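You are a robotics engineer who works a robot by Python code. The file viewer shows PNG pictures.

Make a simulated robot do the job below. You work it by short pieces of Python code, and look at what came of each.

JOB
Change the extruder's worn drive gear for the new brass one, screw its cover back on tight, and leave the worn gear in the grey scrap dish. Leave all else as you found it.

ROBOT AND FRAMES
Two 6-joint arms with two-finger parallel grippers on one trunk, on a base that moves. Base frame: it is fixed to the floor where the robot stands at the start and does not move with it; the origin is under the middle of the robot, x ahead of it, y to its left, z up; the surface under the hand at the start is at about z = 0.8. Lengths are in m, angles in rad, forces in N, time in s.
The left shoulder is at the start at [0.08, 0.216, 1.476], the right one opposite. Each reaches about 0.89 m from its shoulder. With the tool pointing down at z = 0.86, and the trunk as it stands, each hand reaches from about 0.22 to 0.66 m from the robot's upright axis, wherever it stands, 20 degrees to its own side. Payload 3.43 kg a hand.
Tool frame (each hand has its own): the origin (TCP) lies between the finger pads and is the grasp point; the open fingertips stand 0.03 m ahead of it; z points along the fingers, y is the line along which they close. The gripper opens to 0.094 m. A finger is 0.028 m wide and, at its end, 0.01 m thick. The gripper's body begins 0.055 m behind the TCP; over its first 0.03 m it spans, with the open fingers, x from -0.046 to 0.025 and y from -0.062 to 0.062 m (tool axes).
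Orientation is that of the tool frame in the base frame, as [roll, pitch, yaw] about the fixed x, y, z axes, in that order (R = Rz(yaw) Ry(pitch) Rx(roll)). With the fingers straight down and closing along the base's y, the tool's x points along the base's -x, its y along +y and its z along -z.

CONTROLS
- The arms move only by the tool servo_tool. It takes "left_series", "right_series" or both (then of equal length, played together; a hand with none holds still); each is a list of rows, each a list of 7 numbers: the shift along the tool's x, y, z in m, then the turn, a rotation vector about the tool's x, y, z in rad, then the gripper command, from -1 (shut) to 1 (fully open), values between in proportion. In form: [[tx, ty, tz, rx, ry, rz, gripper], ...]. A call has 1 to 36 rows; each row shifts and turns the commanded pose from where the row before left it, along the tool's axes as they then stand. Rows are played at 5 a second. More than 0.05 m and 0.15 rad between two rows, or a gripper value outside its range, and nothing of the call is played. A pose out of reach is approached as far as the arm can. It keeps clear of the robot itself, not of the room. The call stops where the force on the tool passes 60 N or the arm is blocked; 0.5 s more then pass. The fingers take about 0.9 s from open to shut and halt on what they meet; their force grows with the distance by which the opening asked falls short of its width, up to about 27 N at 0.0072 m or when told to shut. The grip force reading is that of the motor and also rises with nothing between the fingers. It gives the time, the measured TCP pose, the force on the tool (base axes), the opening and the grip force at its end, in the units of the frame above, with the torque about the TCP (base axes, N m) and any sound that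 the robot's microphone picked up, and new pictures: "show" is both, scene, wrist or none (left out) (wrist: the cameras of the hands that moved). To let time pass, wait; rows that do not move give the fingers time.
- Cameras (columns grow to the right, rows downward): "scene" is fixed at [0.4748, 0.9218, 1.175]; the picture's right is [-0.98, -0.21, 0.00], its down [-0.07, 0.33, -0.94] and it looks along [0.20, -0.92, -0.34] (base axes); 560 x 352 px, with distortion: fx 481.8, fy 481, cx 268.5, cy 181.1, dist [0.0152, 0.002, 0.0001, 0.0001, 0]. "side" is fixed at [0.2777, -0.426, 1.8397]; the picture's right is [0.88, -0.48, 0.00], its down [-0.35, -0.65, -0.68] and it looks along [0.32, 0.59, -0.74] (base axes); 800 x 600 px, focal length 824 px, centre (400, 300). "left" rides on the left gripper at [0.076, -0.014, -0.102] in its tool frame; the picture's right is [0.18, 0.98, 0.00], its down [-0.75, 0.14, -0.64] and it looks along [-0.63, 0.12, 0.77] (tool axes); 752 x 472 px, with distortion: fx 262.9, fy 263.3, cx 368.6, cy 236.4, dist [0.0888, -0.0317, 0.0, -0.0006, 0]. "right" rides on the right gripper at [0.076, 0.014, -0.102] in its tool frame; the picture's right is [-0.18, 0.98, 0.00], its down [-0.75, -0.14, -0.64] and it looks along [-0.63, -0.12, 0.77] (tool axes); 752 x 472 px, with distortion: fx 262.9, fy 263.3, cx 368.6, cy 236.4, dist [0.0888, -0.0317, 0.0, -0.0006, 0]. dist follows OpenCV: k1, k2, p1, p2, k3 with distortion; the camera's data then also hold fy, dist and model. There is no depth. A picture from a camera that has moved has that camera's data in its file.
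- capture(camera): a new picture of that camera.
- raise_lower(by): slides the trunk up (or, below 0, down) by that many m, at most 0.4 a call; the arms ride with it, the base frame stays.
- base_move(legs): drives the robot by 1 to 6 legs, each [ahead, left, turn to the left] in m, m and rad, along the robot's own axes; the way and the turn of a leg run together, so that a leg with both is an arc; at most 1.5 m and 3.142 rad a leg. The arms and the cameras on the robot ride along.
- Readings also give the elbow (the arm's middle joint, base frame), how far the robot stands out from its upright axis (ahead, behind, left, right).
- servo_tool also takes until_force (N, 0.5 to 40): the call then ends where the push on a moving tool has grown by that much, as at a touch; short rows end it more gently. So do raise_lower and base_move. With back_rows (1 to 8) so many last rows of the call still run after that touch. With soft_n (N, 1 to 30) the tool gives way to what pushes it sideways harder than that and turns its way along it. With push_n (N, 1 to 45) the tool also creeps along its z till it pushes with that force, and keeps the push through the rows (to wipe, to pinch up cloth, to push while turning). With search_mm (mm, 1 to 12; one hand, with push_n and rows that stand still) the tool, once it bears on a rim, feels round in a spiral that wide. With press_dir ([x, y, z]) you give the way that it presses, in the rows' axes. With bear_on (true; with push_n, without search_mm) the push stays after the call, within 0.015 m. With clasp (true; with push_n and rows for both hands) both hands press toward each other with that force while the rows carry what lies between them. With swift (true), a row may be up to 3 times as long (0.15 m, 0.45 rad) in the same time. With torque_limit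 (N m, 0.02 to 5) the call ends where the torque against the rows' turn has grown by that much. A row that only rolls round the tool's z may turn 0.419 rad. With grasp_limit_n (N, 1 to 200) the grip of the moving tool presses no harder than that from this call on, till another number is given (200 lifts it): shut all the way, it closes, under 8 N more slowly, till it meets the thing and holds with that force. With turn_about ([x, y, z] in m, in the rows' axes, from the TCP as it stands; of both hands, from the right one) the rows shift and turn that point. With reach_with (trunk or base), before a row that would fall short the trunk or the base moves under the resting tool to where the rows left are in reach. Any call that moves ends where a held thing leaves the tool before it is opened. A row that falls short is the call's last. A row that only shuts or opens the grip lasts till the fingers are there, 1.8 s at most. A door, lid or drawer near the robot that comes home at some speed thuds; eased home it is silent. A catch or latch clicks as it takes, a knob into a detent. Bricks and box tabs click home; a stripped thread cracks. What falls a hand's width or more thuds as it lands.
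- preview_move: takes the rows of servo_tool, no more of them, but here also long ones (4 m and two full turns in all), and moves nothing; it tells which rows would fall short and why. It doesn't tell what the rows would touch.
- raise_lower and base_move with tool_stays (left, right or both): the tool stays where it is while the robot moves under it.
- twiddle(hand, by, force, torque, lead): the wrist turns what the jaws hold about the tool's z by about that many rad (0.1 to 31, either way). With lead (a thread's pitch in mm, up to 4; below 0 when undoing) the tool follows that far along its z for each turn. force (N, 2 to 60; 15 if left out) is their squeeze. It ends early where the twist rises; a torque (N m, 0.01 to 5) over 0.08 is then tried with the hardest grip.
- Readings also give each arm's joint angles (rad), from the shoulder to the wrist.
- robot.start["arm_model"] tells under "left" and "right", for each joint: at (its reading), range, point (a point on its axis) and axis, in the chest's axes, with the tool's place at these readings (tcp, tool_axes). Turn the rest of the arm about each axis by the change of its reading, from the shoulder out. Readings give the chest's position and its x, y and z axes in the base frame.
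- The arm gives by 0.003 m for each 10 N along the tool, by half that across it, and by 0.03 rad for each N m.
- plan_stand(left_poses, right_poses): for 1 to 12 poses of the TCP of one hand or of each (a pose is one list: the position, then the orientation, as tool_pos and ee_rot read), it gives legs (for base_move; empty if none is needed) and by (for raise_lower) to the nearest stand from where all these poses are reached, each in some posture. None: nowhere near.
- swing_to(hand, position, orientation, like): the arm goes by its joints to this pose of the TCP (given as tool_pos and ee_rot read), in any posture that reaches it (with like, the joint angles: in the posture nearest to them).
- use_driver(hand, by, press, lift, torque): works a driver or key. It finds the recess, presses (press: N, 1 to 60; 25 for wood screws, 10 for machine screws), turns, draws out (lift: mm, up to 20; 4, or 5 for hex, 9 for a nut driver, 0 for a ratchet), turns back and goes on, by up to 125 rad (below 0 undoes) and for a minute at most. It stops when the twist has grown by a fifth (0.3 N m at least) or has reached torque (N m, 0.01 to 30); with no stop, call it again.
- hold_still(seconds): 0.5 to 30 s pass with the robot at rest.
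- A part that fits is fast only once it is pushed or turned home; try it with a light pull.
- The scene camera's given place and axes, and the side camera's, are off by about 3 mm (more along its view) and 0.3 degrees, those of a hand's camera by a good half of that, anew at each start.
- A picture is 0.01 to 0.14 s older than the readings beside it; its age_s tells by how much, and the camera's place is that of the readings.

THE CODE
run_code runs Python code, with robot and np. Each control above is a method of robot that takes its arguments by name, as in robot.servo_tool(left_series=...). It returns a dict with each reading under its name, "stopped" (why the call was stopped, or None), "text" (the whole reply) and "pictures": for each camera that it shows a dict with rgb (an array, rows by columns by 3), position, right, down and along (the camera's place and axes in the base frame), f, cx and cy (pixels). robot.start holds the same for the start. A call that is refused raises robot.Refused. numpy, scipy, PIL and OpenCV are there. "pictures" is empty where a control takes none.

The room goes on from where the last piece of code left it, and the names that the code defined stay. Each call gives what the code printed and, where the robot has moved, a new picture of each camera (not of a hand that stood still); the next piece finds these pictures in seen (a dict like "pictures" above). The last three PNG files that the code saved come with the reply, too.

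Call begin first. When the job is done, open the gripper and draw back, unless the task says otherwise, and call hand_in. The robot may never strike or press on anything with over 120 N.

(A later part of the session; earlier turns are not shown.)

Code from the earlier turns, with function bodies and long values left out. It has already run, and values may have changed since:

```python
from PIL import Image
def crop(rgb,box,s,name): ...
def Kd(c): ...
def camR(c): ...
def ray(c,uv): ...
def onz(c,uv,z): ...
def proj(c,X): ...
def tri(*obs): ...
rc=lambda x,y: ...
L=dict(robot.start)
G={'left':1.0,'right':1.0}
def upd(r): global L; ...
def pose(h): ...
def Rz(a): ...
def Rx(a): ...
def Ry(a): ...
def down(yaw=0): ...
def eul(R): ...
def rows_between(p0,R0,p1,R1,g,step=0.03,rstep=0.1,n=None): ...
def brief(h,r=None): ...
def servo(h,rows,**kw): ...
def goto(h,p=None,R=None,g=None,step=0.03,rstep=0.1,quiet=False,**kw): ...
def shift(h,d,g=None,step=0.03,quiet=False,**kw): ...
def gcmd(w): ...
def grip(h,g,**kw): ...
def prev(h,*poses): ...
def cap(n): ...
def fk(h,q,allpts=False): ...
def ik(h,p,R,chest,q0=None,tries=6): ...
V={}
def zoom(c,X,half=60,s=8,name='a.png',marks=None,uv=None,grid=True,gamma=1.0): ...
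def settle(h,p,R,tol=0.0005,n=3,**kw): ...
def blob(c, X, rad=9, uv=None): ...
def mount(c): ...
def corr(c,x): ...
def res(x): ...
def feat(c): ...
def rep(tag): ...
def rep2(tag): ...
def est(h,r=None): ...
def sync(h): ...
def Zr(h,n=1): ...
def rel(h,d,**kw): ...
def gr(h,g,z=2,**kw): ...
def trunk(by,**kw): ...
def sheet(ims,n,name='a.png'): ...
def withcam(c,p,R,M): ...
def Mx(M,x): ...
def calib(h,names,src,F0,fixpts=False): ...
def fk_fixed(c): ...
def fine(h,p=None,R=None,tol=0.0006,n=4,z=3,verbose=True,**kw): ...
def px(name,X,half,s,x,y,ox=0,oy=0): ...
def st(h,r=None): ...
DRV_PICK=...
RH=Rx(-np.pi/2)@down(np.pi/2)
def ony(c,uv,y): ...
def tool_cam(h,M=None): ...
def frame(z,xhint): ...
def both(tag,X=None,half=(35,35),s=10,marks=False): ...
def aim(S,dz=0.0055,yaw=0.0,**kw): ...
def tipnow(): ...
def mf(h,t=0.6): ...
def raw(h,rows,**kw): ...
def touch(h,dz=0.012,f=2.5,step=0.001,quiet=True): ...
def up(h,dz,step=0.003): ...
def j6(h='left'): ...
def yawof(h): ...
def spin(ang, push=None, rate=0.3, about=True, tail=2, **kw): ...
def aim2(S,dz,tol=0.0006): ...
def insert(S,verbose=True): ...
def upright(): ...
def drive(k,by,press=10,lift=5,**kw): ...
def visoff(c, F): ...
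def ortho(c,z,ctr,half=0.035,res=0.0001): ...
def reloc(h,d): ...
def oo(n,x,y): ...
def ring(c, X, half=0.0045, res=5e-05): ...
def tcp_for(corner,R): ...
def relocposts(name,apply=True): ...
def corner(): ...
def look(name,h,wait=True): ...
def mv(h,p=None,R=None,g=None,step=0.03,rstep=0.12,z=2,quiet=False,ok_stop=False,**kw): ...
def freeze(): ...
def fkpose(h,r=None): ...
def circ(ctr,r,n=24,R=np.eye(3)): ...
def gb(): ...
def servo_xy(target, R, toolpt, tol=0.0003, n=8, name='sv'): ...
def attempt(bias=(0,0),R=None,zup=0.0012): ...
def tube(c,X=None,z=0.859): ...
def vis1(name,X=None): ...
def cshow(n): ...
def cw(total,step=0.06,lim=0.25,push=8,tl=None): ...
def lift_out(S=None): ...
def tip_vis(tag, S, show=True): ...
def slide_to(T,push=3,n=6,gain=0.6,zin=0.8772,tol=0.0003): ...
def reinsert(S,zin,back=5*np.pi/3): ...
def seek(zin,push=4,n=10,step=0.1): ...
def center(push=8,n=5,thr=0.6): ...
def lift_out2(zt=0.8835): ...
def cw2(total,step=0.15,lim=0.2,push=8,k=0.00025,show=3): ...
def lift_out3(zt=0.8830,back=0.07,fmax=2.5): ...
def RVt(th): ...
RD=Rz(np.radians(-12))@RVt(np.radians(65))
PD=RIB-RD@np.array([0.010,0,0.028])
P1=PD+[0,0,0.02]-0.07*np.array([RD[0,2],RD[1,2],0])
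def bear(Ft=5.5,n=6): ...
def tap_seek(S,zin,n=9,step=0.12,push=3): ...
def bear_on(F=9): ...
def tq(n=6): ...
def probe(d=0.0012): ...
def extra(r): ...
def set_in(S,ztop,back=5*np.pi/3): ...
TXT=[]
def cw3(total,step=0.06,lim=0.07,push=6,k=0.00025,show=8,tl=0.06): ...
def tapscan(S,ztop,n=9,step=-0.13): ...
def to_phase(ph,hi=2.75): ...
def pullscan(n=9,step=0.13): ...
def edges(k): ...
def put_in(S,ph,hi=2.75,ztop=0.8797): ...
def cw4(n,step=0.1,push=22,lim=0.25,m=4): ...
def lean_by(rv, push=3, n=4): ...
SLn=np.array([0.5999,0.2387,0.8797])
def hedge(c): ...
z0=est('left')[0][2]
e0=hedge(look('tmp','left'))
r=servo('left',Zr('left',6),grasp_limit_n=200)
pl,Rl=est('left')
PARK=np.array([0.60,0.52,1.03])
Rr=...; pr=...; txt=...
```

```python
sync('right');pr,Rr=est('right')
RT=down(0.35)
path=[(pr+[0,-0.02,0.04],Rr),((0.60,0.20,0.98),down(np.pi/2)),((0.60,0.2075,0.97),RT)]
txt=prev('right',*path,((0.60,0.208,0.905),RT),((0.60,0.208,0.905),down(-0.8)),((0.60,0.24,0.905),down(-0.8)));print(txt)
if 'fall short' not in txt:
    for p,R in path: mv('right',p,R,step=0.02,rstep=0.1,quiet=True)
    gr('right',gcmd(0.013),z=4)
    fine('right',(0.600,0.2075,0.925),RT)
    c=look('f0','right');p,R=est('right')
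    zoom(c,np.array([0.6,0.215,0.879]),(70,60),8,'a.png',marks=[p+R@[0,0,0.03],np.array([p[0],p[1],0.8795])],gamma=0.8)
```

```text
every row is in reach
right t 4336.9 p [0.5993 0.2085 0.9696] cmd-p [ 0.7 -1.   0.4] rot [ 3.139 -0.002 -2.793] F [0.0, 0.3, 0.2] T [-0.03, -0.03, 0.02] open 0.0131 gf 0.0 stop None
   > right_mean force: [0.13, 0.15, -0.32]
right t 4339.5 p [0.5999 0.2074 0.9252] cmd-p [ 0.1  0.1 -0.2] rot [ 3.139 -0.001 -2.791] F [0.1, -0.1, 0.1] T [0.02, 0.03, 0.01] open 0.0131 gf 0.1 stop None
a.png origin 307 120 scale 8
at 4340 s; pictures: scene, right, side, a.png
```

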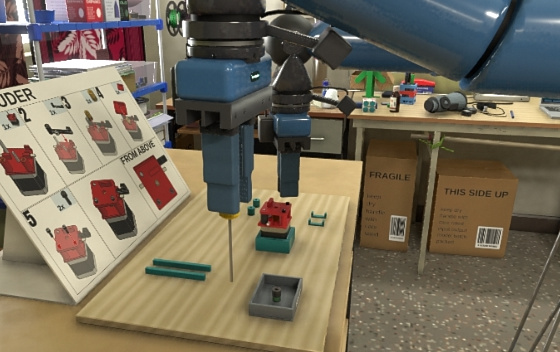

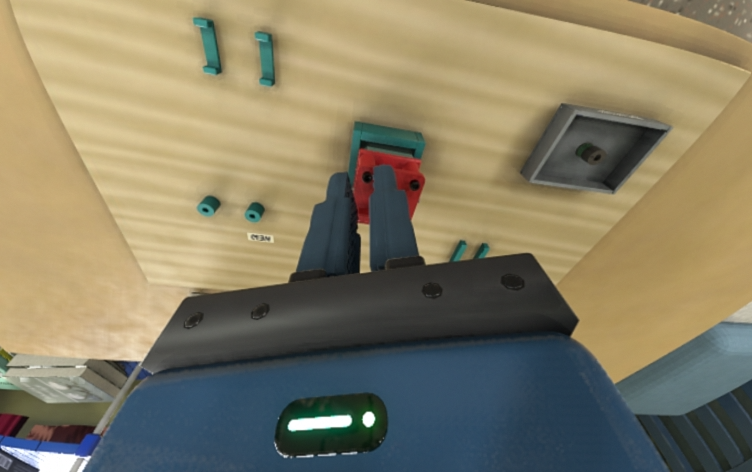

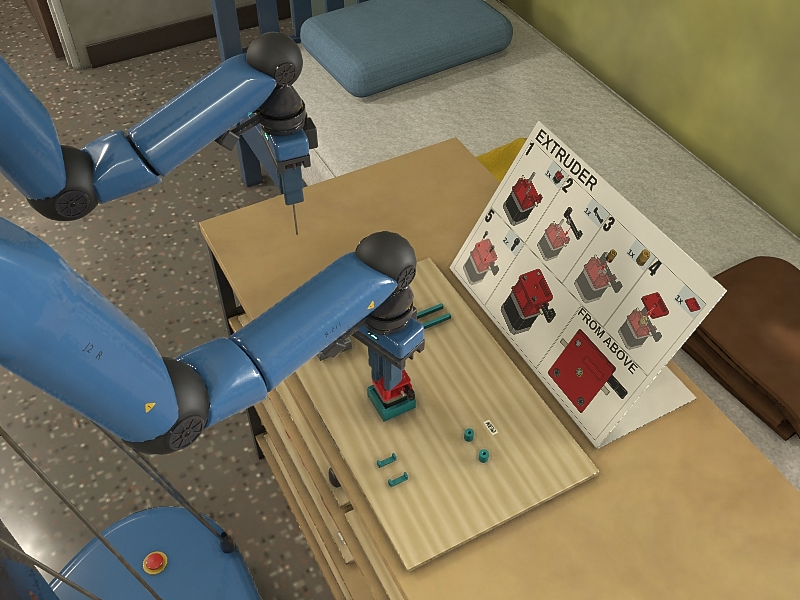

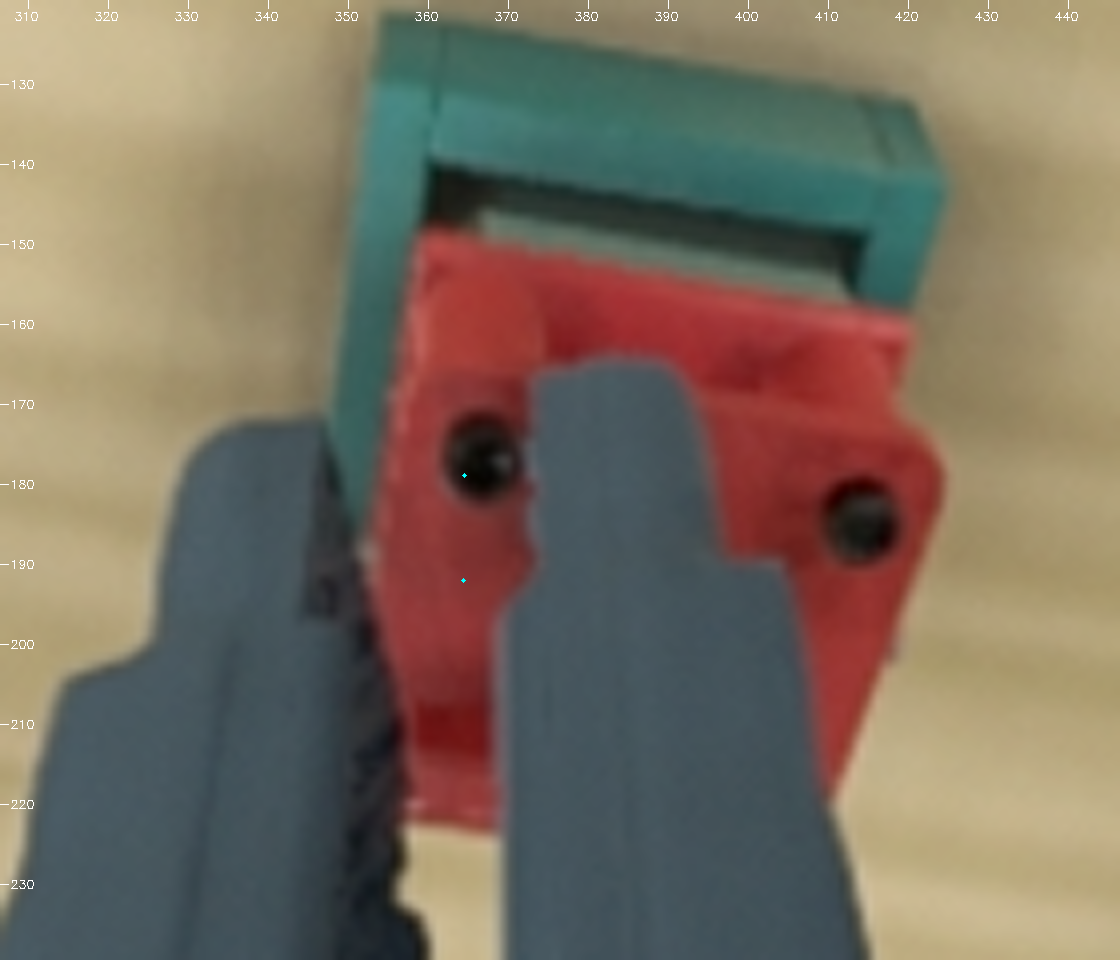

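```python
c=V['f0'];HR=onz(c,(367.0,176.7),0.878);HL=onz(c,(414.3,184.7),0.878);print(HR,HL,np.linalg.norm(HR-HL))
fine('right',(HR[0],HR[1],0.913),RT,tol=0.0004)
r=touch('right',0.012,f=3);st('right',r)
c=look('f1','right');p,R=est('right')
zoom(c,HR,(50,40),10,'a.png',marks=[np.array([p[0],p[1],0.878])],gamma=0.8);print(onz(c,proj(c,HR),0.878))
```

```text
[0.599  0.2087 0.878 ] [0.5997 0.2391 0.878 ] 0.03045518198356719
right t 4344.5 p [0.5984 0.21   0.9125] cmd-p [ 0.6 -1.3  0.5] rot [ 3.139 -0.004 -2.791] F [0.5, -0.3, 0.9] T [0.02, 0.02, -0.01] open 0.0131 gf 0.1 stop None
right t 4346.9 p [0.5998 0.2079 0.9087] cmd-p [0. 0. 0.] rot [ 3.141 -0.003 -2.793] F [-0.4, 0.0, 0.9] T [0.01, 0.03, 0.0] open 0.0131 gf 0.3 stop stopped in row 9 (right hand): the force on the tool changed by as much as was asked; the commanded pose now lies on the row's line, as far along as the tool got
   > stopped in row 9 (right hand): the force on the tool changed by as much as was asked; the commanded pose now lies on the row's line, as far along as the tool got
a.png origin 316 151 scale 10
[0.599  0.2087 0.878 ]
at 4347 s; pictures: scene, right, side, a.png
```

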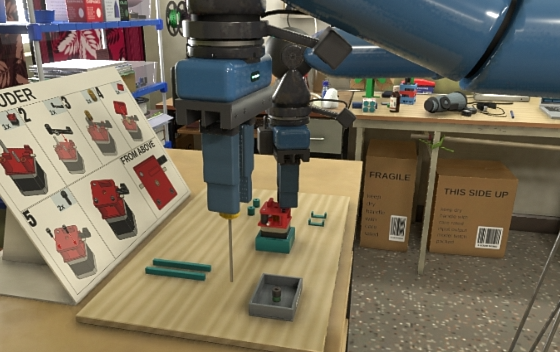

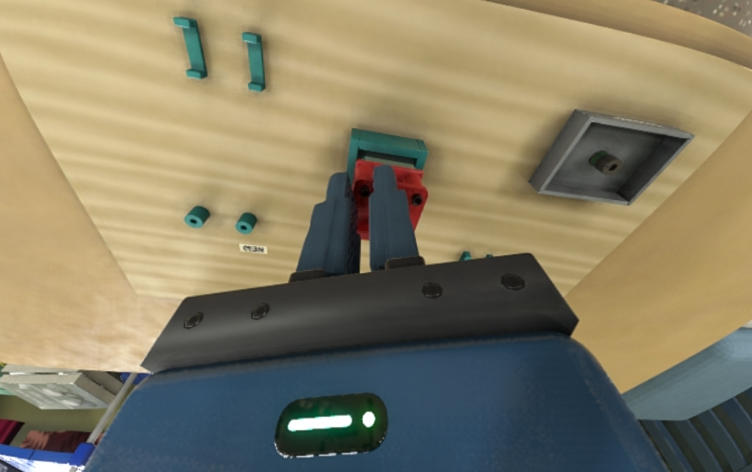

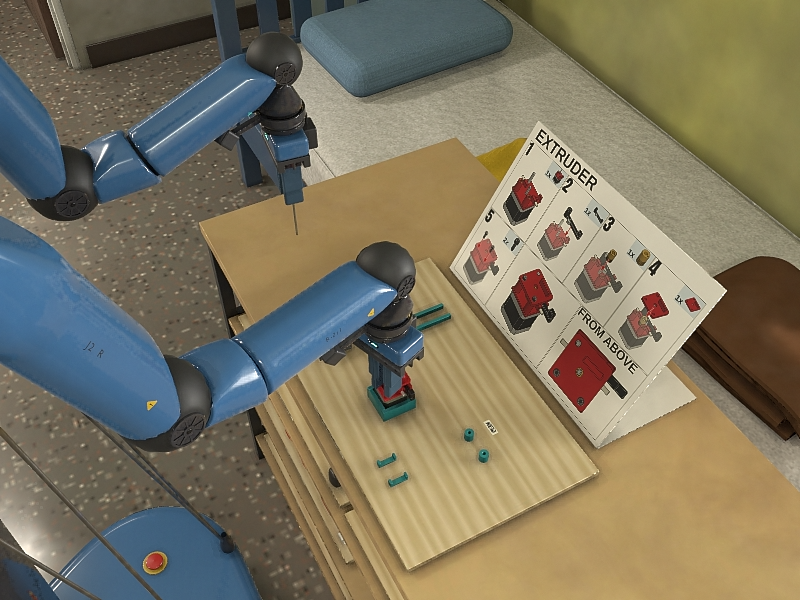

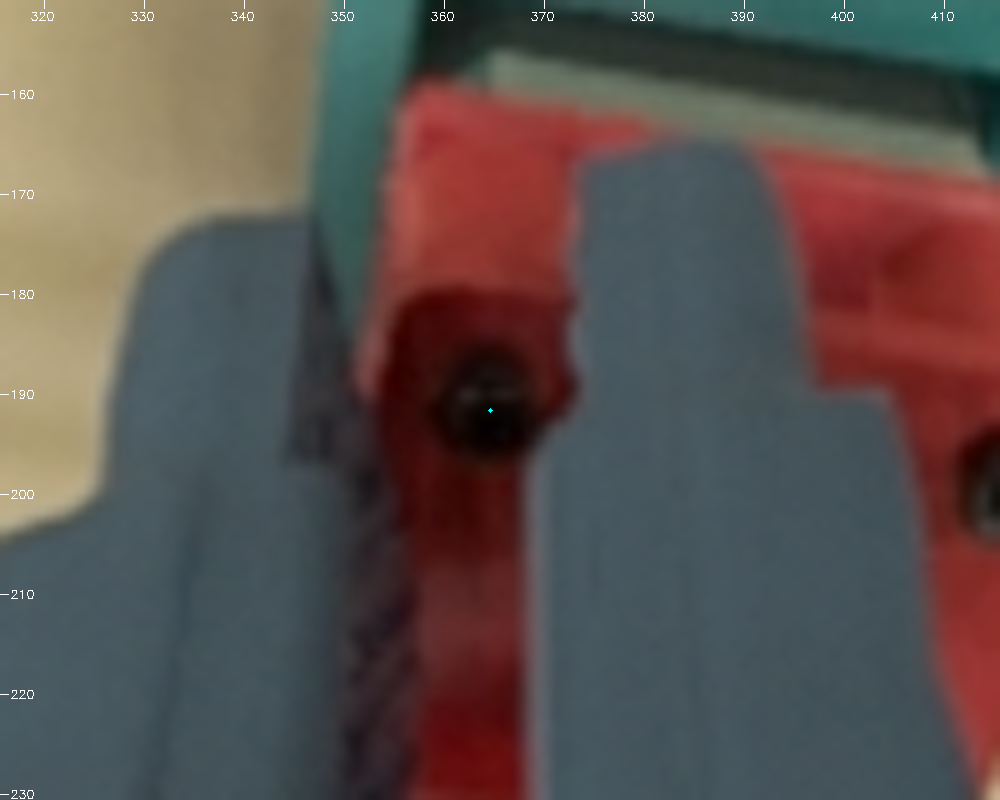

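```python
G['right']=-1
r=servo('right',Zr('right',8),grasp_limit_n=8);print(L['right_opening'],L['right_gripper_force'],L['right_wrist_force'],r['stopped'],extra(r))
def null_r(n=4,fz=0.0):
    for i in range(n):
        F=mf('right',0.5)
        if np.hypot(*F[:2])<0.8 and abs(F[2]-fz)<1.2: break
        d=np.array([F[0],F[1],(F[2]-fz)*1.0])*0.00025
        servo('right',[[*map(float,est('right')[1].T@d),0,0,0,float(G['right'])]]+Zr('right',2))
    return F
print(null_r())
r=servo('right',Zr('right',6),grasp_limit_n=200);print(L['right_opening'],L['right_gripper_force'],null_r(),est('right')[0])
c=look('f2','right');zoom(c,HR,(50,40),10,'a.png',gamma=0.7)
def tqr(n=5):
    T=[L['right_torque'][2]]
    for i in range(n-1): upd(robot.hold_still(seconds=0.5));T.append(L['right_torque'][2])
    return np.mean(T)
print('T0 %.3f'%tqr(8))
```

```text
0.006 5.1 [0.6, -1.1, 1.6] None []
[0.37 0.09 0.87]
0.006 6.1 [-0.49  0.08  0.79] [0.6008 0.2086 0.9089]
a.png origin 315 149 scale 10
T0 0.004
at 4358 s; pictures: scene, right, side, a.png
```

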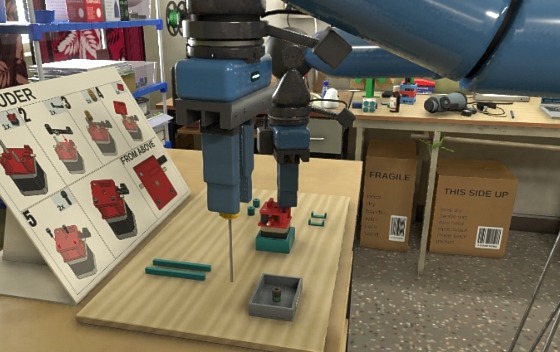

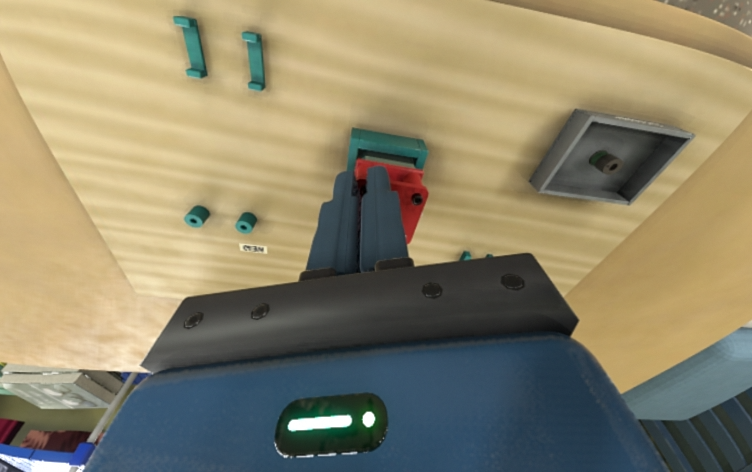

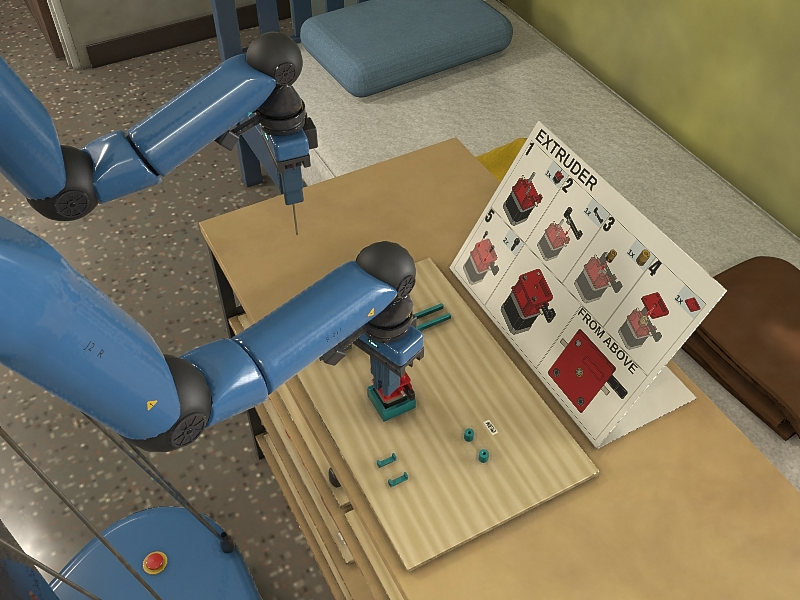

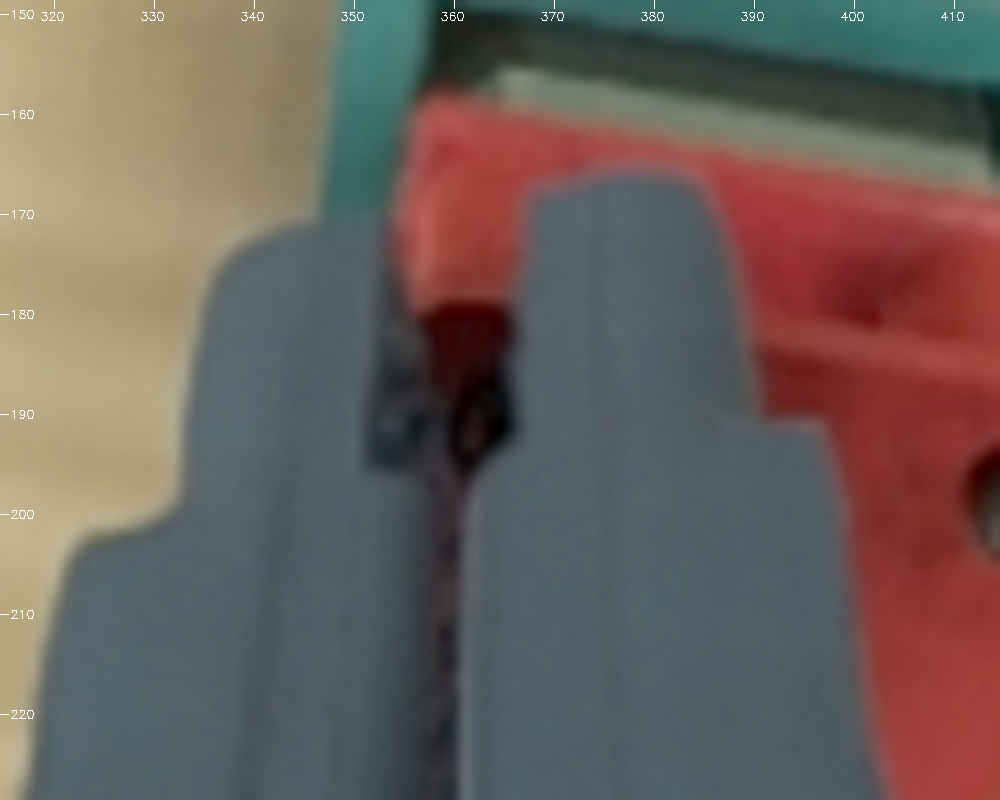

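```python
print(L['right_opening'],L['right_gripper_force'])
if L['right_gripper_force']<20:
    r=servo('right',Zr('right',10),grasp_limit_n=200);print(L['right_opening'],L['right_gripper_force'])
def ftw(n,step=0.06,lim=0.15,m=4):
    F=np.zeros(3);out=[]
    for i in range(n):
        d=np.array([F[0],F[1],0])*0.00025 if np.hypot(*F[:2])>0.7 else np.zeros(3)
        d=est('right')[1].T@d
        r=servo('right',[[*map(float,d/2),0,0,float(step/2),-1.]]*2+Zr('right',3),torque_limit=lim+0.05);TXT.append(r['text']);e=extra(r)
        F=np.array(L['right_mean force']);T=tqr(m);out.append(T)
        print('j6 %.3f'%L['right_joint angles'][6],est('right')[0],'F',F,'Tz %.3f'%T,L['right_opening'],L['right_gripper_force'],e or '')
        if abs(T)>lim or e or L['right_opening']<0.003: break
    sync('right');return out
if L['right_gripper_force']>20: o=ftw(16)
```

```text
0.006 5.4
0.006 5.2
at 4361 s; pictures: scene, side
```

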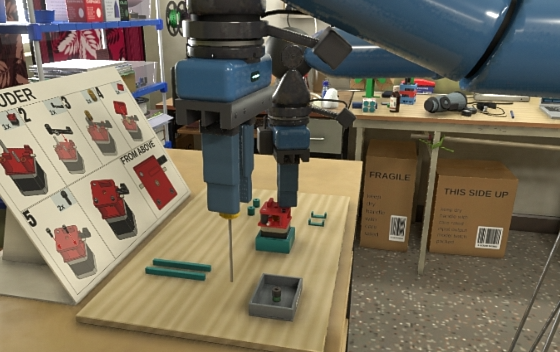

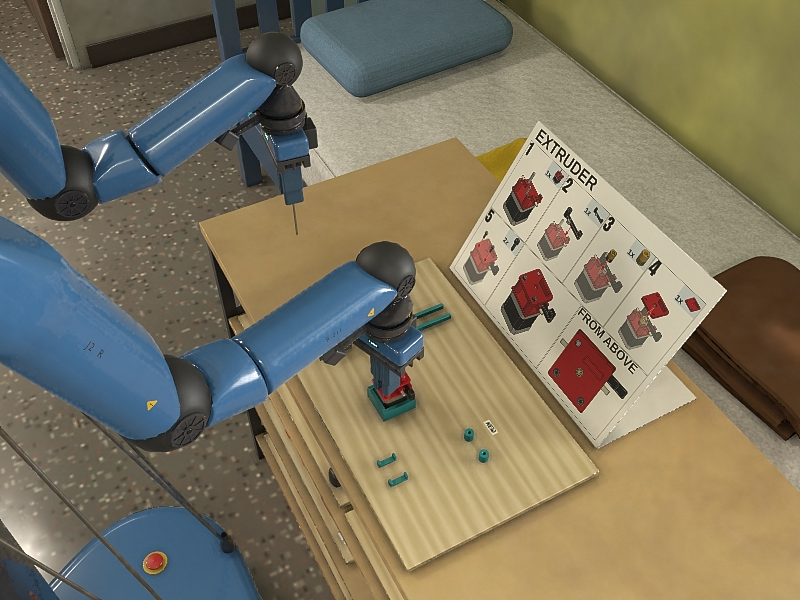

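```python
gr('right',gcmd(0.011),z=4,grasp_limit_n=200)
gr('right',-1,z=5)
print(null_r(),L['right_opening'],L['right_gripper_force'],'T0 %.3f'%tqr(5))
if L['right_gripper_force']>18 and L['right_opening']>0.003: o=ftw(16)
```

```text
right t 4362.4 p [0.6012 0.2087 0.9097] cmd-p [-1.4 -0.7 -1.1] rot [ 3.141  0.    -2.792] F [-0.6, -0.2, -0.4] T [-0.01, -0.03, 0.0] open 0.0111 gf 0.0 stop None
   > right_mean force: [-0.24, -0.23, -0.23]
right t 4364.2 p [0.6006 0.2081 0.9088] cmd-p [-0.7 -0.2 -0.2] rot [ 3.141 -0.003 -2.793] F [-0.2, -0.3, 0.2] T [-0.01, 0.01, -0.01] open 0.0056 gf 26.8 stop None
   > right_mean force: [-0.25, -0.02, -0.11]
[-0.04 -0.16  0.17] 0.0056 27.1 T0 0.008
j6 0.003 [0.6005 0.2085 0.9087] F [-0.56  0.16  0.57] Tz 0.020 0.0056 26.3 
j6 0.066 [0.6001 0.2079 0.9085] F [1.74 0.05 0.55] Tz 0.010 0.0056 26.8 
j6 0.129 [0.6009 0.2086 0.9092] F [ 0.91 -2.54  1.44] Tz 0.005 0.0051 27.2 
j6 0.185 [0.6001 0.208  0.9086] F [2.35 0.19 1.24] Tz 0.003 0.0051 27.3 
j6 0.246 [0.6015 0.2074 0.9094] F [ 0.61  0.48 -0.38] Tz 0.025 0.0053 27.4 
j6 0.302 [0.6002 0.2083 0.9088] F [-0.14 -0.21 -0.24] Tz 0.002 0.0051 26.6 
j6 0.368 [0.6011 0.2085 0.9096] F [ 0.34  0.59 -1.73] Tz 0.010 0.0055 27.2 
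j6 0.422 [0.6014 0.2074 0.9096] F [ 0.49  0.74 -1.41] Tz 0.020 0.0055 26.6 
j6 0.485 [0.6017 0.2079 0.9101] F [-0.89  0.08 -0.59] Tz 0.010 0.0056 27.5 
j6 0.543 [0.6011 0.2073 0.9096] F [ 1.03  1.19 -0.98] Tz 0.007 0.0056 26.9 
j6 0.607 [0.6016 0.2074 0.9097] F [-1.08 -0.45 -0.01] Tz 0.007 0.0056 27.1 
j6 0.660 [0.6017 0.2075 0.91  ] F [-1.55 -0.1   0.49] Tz 0.035 0.0057 27.2 
j6 0.724 [0.6006 0.2081 0.9095] F [-1.29 -0.35  0.17] Tz 0.025 0.0057 27.2 
j6 0.785 [0.6003 0.2079 0.9094] F [ 0.02 -2.32 -0.17] Tz 0.025 0.0057 27.2 
j6 0.848 [0.5997 0.2076 0.9089] F [ 0.05 -2.44  1.33] Tz 0.015 0.0057 27.2 
j6 0.904 [0.6003 0.2076 0.9092] F [ 1.26 -0.64  0.09] Tz 0.025 0.0056 27.0
at 4410 s; pictures: scene, right, side
```

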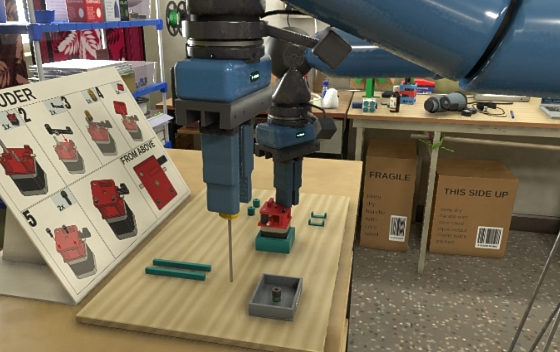

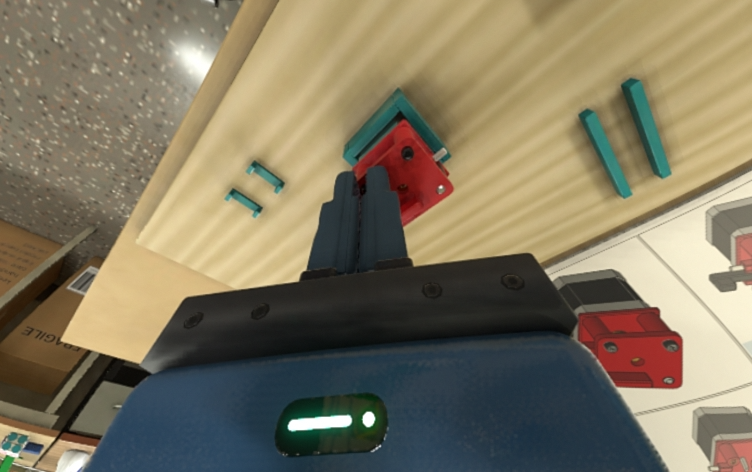

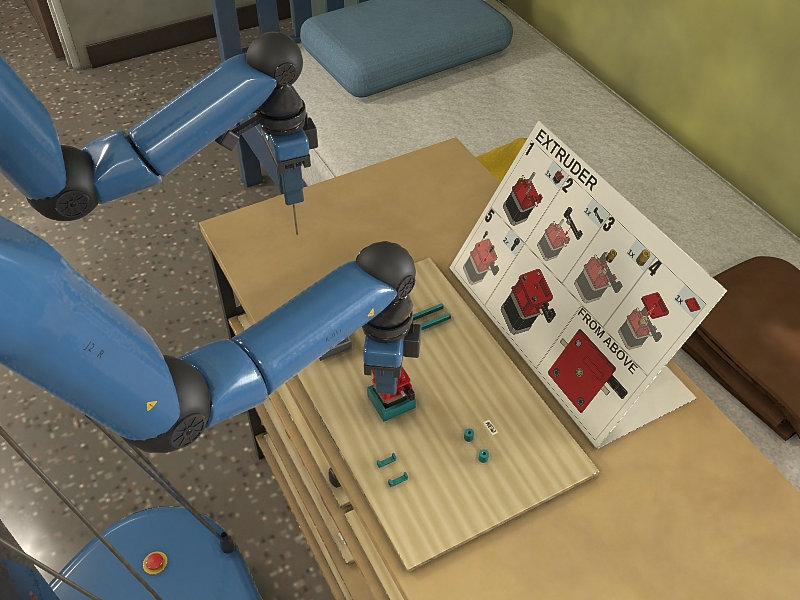

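```python
o2=ftw(24,step=0.075,m=5)
print(np.round(o,3),np.round(o2,3))
```

```text
j6 0.977 [0.6001 0.2063 0.909 ] F [-0.87  1.83  1.19] Tz 0.024 0.0057 26.8 
j6 1.051 [0.6008 0.2073 0.9095] F [-0.37  0.38  0.85] Tz 0.010 0.0057 26.7 
j6 1.133 [0.5998 0.2075 0.909 ] F [0.53 0.38 1.43] Tz -0.016 0.0057 26.9 
j6 1.206 [0.6004 0.2071 0.9096] F [-0.03  0.22  1.27] Tz -0.014 0.0056 26.9 
j6 1.279 [0.6008 0.2073 0.9095] F [-2.07 -1.04  1.04] Tz -0.012 0.0055 27.1 
j6 1.353 [0.599  0.2068 0.9087] F [1.   0.18 0.86] Tz -0.002 0.0055 26.7 
j6 1.422 [0.5999 0.2059 0.909 ] F [-0.82  1.65  1.  ] Tz -0.004 0.0055 26.7 
j6 1.506 [0.5994 0.2073 0.909 ] F [-0.28 -0.15  1.09] Tz 0.028 0.0055 26.4 
j6 1.578 [0.5996 0.2069 0.9093] F [1.2  0.05 0.88] Tz 0.006 0.0055 27.8 
j6 1.651 [0.5992 0.2072 0.909 ] F [ 0.11 -0.63  1.49] Tz -0.000 0.0054 27.0 
j6 1.731 [0.5994 0.2073 0.909 ] F [-0.38 -0.66  0.91] Tz 0.020 0.0053 26.8 
j6 1.805 [0.5996 0.2073 0.91  ] F [-0.47  0.04 -0.22] Tz 0.012 0.0054 27.0 
j6 1.880 [0.5996 0.2068 0.9093] F [ 0.59 -0.32 -0.26] Tz 0.022 0.0054 26.8 
j6 1.953 [0.5991 0.2067 0.9092] F [ 0.1   0.37 -2.36] Tz 0.014 0.0054 27.2 
j6 2.028 [0.5998 0.2073 0.9099] F [ 0.14  0.02 -0.3 ] Tz 0.026 0.0054 27.2 
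j6 2.105 [0.6004 0.2075 0.9101] F [-0.7  -0.22  0.07] Tz 0.026 0.0053 26.7 
j6 2.182 [0.5995 0.2068 0.9095] F [-0.09  0.07 -0.11] Tz 0.016 0.0054 27.1 
j6 2.257 [0.5993 0.2072 0.9095] F [-0.02 -0.79 -0.19] Tz 0.012 0.0054 27.4 
j6 2.330 [0.5992 0.2072 0.9094] F [-1.26 -1.01  0.26] Tz 0.020 0.0054 26.8 
j6 2.407 [0.6004 0.2075 0.9101] F [-0.4   0.14 -0.05] Tz -0.012 0.0054 27.0 
j6 2.480 [0.5994 0.2068 0.9092] F [-0.39  0.09  0.41] Tz -0.012 0.0053 27.3 
j6 2.555 [0.5989 0.2076 0.9095] F [-0.54 -0.05  1.13] Tz 0.012 0.0053 27.3 
j6 2.627 [0.5989 0.2077 0.9095] F [-0.66 -0.36  3.33] Tz 0.016 0.0053 26.7 
j6 2.707 [0.5987 0.2076 0.9093] F [-0.73 -0.01  3.42] Tz 0.014 0.0053 27.3 
[0.02  0.01  0.005 0.003 0.025 0.002 0.01  0.02  0.01  0.008 0.007 0.035 0.025 0.025 0.015 0.025] [ 0.024  0.01  -0.016 -0.014 -0.012 -0.002 -0.004  0.028  0.006 -0.     0.02   0.012  0.022  0.014  0.026  0.026  0.016  0.012  0.02  -0.012 -0.012  0.012  0.016  0.014]
at 4486 s; pictures: scene, right, side
```

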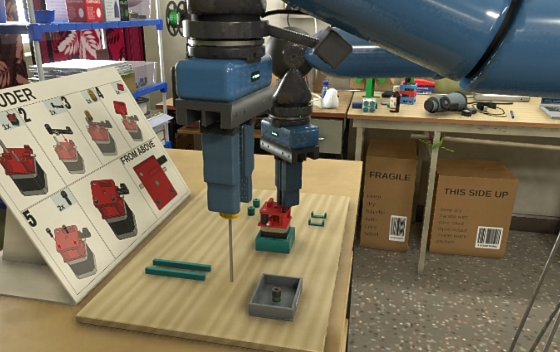

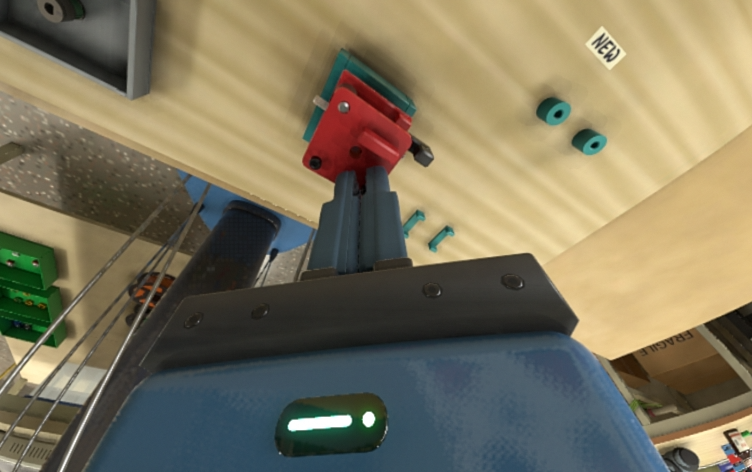

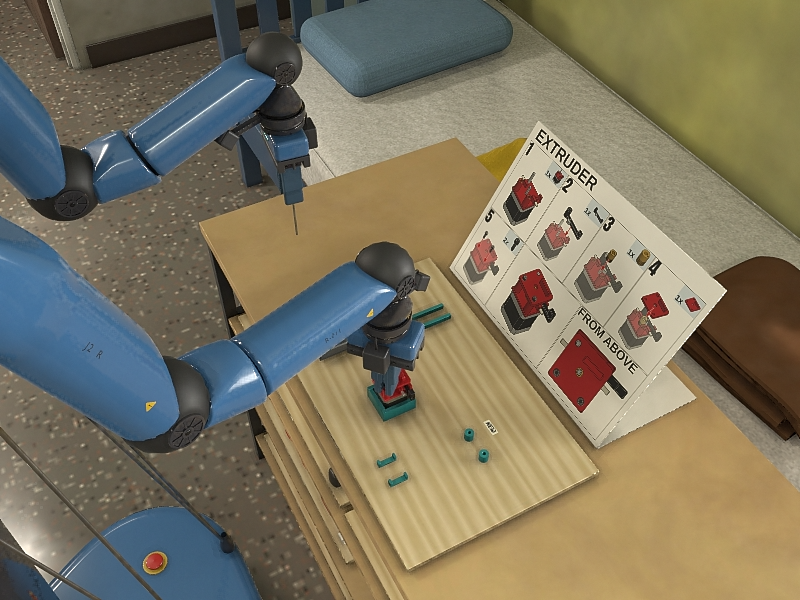

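```python
gr('right',gcmd(0.012),z=4)
sync('right');up('right',0.012,step=0.003);up('right',0.04,step=0.015)
p,R=est('right')
for yw in (-1.2,0.0,np.pi/2): mv('right',p,down(yw),rstep=0.14,quiet=True)
gr('right',gcmd(0.05))
mv('right',(0.56,0.085,0.93),down(np.pi/2),step=0.02,quiet=True);fine('right')
c=look('cr0','right')
print(DRV_PICK)
Image.fromarray(np.hstack([ortho(c,0.821,(0.56,0.11),half=0.05,res=0.000125),ortho(V['f1'],0.821,(0.56,0.11),half=0.05,res=0.000125)])).save('a.png')
```

```text
right t 4487.2 p [0.5988 0.2076 0.9086] cmd-p [-0.1  0.1  0.6] rot [-3.141  0.001  0.731] F [-0.7, 0.1, -0.3] T [0.02, 0.0, 0.02] open 0.012 gf 0.1 stop None
   > right_mean force: [0.01, -0.08, 0.33]
right t 4500.3 p [0.5985 0.2072 0.96  ] cmd-p [ 0.1 -0.6  0.3] rot [ 3.139 -0.004 -1.574] F [0.0, 0.4, 0.6] T [0.0, -0.03, 0.02] open 0.0503 gf 0.1 stop None
   > right_mean force: [0.07, 0.07, -0.14]
right t 4506.5 p [0.5609 0.0851 0.9299] cmd-p [-0.9 -0.1  0.1] rot [ 3.141 -0.002 -1.573] F [-0.2, -0.1, 0.0] T [0.01, 0.02, -0.01] open 0.0503 gf 0.1 stop None
(array([0.5634, 0.0769, 0.8467]), array([[-0.0027, -1.    ,  0.0002],
       [-1.    ,  0.0027,  0.0033],
       [-0.0033, -0.0002, -1.    ]]))
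at 4507 s; pictures: scene, right, side, a.png
```

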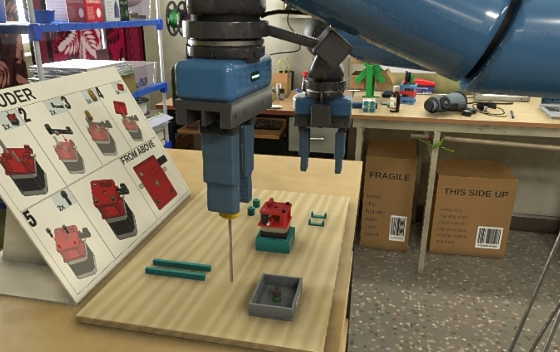

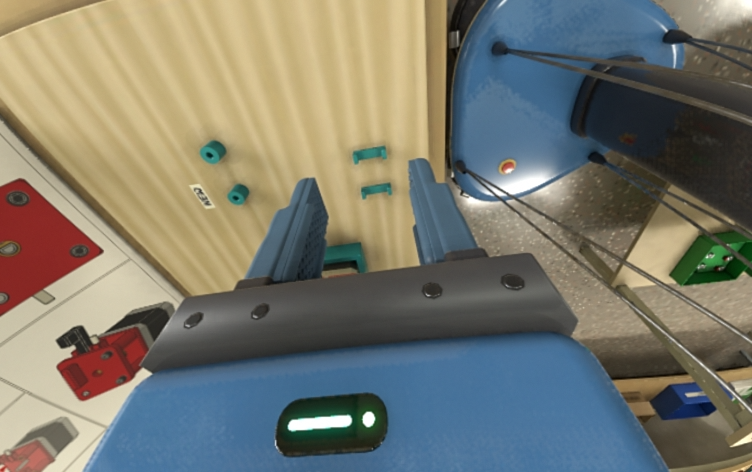

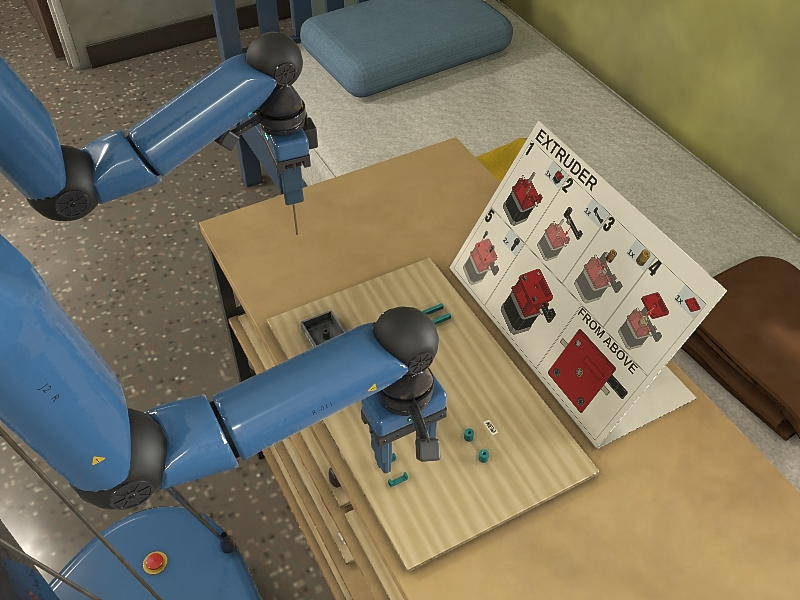

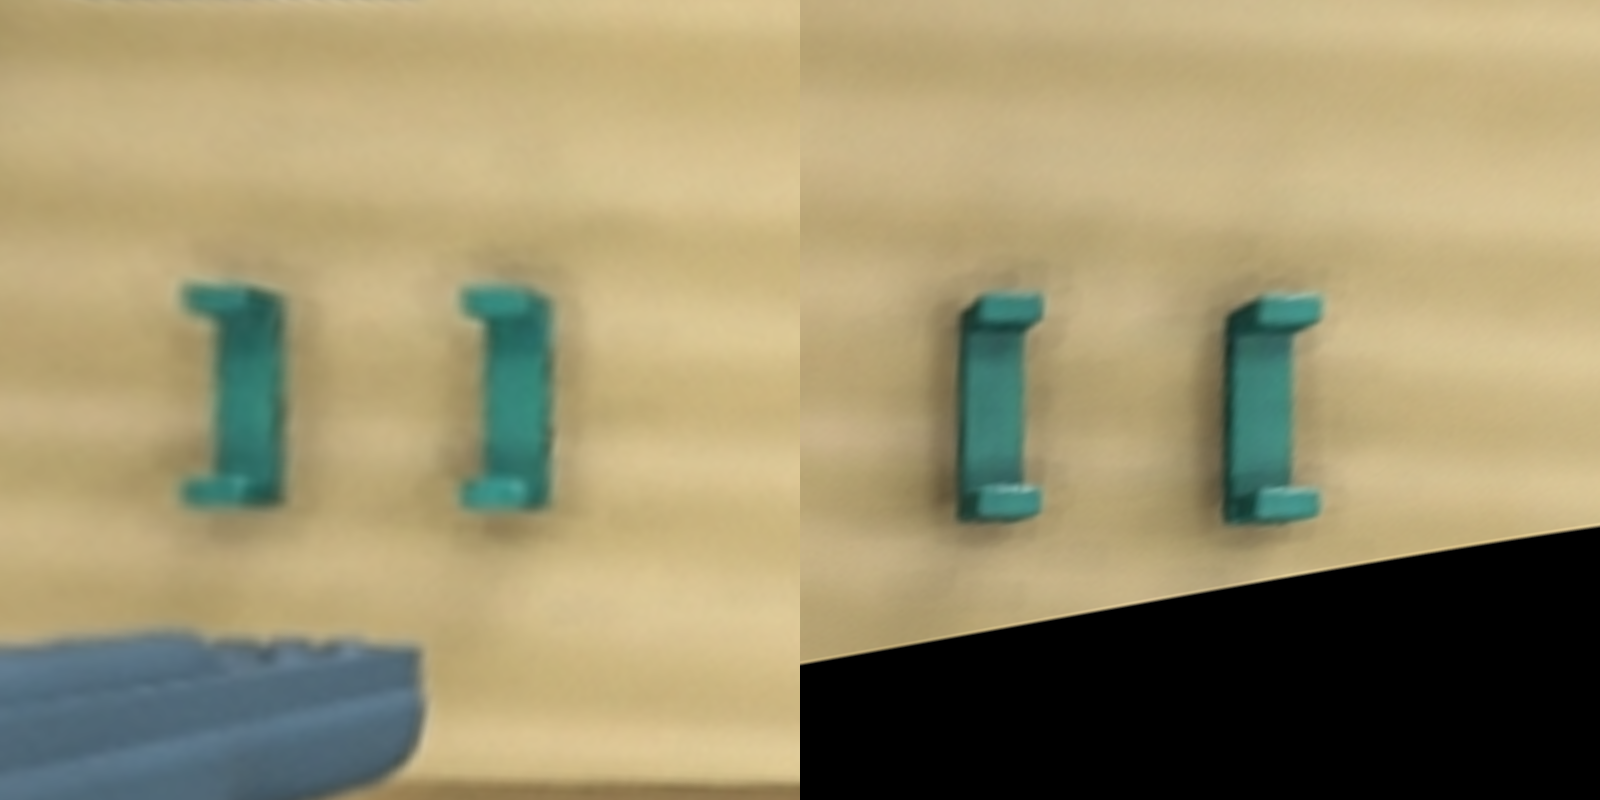

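```python
gr('right',-1)
hz=np.array([RD[0,2],RD[1,2],0]);hz/=np.linalg.norm(hz)
PV=PD+[-0.003,0,0.011]-0.012*hz
path=[((0.59,0.11,0.96),down(np.pi/2)),(P1+[0,0,0.01],RD),(PV+[0,0,0.008],RD)]
txt=prev('right',*path,(PV,RD));print(txt)
if 'fall short' not in txt:
    for p,R in path: mv('right',p,R,step=0.015,rstep=0.08,quiet=True)
    mv('right',PV,RD,step=0.002,until_force=3,quiet=True);upd(robot.hold_still(seconds=0.6));st('right')
    c=look('chk','right')
    sheet([zoom(V[k],np.array([0.612,0.222,0.868]),(62,48),6,None,gamma=0.7) for k in ['l0r','chk']]+[zoom(V[k],np.array([0.600,0.215,0.877]),(24,14),15,None,gamma=0.7) for k in ['l0r','chk']],2)
```

```text
right t 4508.4 p [0.5604 0.0851 0.9299] cmd-p [-0.4 -0.1  0.1] rot [ 3.139 -0.002 -1.573] F [0.1, 0.3, -0.2] T [0.02, -0.02, 0.01] open 0.0001 gf 20.5 stop None
   > right_mean force: [0.05, 0.05, 0.07]
every row is in reach
right t 4518.5 p [0.619  0.1849 0.9159] cmd-p [-0.4  0.6  0.2] rot [ 3.134  1.133 -1.789] F [0.7, 0.4, -0.1] T [0.0, -0.02, -0.01] open 0.0001 gf 20.0 stop None
Traceback (most recent call last):
  File "code176", line 11, in <module>
    sheet([zoom(V[k],np.array([0.612,0.222,0.868]),(62,48),6,None,gamma=0.7) for k in ['l0r','chk']]+[zoom(V[k],np.array([0.600,0.215,0.877]),(24,14),15,None,gamma=0.7) for k in ['l0r','chk']],2)
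    ~~~~~^^^^^^^^^^^^^^^^^^^^^^^^^^^^^^^^^^^^^^^^^^^^^^^^^^^^^^^^^^^^^^^^^^^^^^^^^^^^^^^^^^^^^^^^^^^^^^^^^^^^^^^^^^^^^^^^^^^^^^^^^^^^^^^^^^^^^^^^^^^^^^^^^^^^^^^^^^^^^^^^^^^^^^^^^^^^^^^^^^^^^^^^^^
  File "code13", line 49, in sheet
    Image.fromarray(np.vstack([np.hstack(ims[i:i+n]) for i in range(0,len(ims),n)])).save(name)
                    ~~~~~~~~~^^^^^^^^^^^^^^^^^^^^^^^^^^^^^^^^^^^^^^^^^^^^^^^^^^^^^^
ValueError: all the input array dimensions except for the concatenation axis must match exactly, but along dimension 1, the array at index 0 has size 1488 and the array at index 1 has size 1440
at 4519 s; pictures: scene, right, side
```

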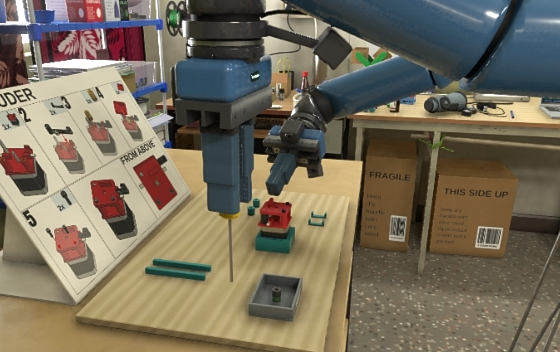

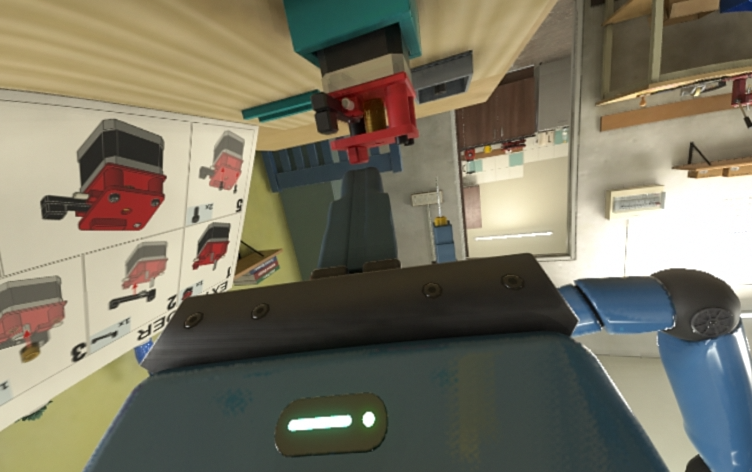

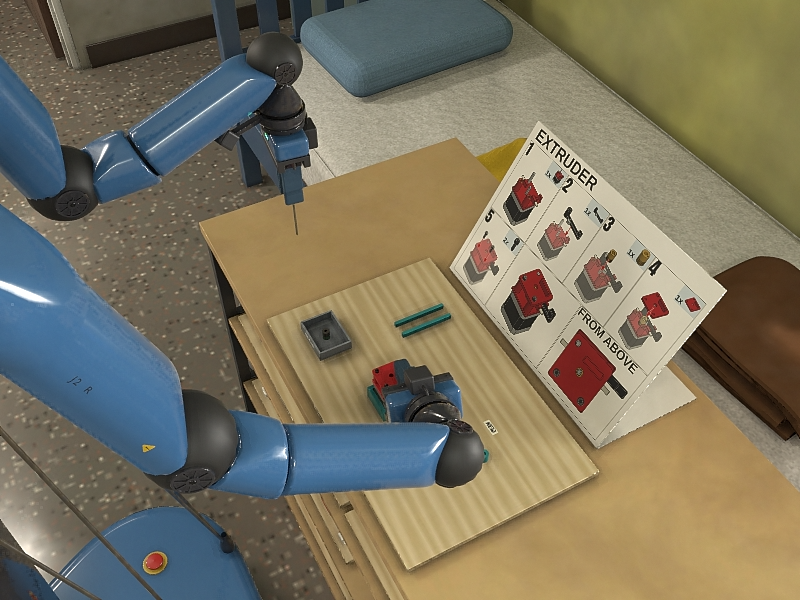

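```python
sheet([zoom(V[k],np.array([0.612,0.222,0.868]),(60,48),6,None,gamma=0.7) for k in ['w4r','chk']]+[zoom(V[k],np.array([0.600,0.215,0.877]),(24,14),15,None,gamma=0.7) for k in ['l0r','chk']],2)
sync('left');pl,Rl=est('left');print(RH.round(2),L['left_joint angles'])
lp=[((0.604,0.40,1.04),down(np.pi/2)),((0.604,0.34,1.045),Rx(-0.7)@down(np.pi/2)),((0.58,0.30,1.03),RH),((0.5615,0.20,0.985),RH),((0.5615,0.111,0.9644),RH)]
print(prev('left',*lp))
```

```text
[[-0. -1.  0.]
 [-0.  0. -1.]
 [ 1. -0. -0.]] [0.017, 0.175, 0.0, 1.789, 0.005, -1.962, -0.14]
left hand would fall short: row 5 (row 5: the arm would meet the other arm; short by 0.006 m and 0.0 rad; the last pose is in reach with the trunk moved by -0.1 m; with reach_with the robot looks for a place from which the rows are in reach)
at 4519 s; pictures: scene, side, a.png
```

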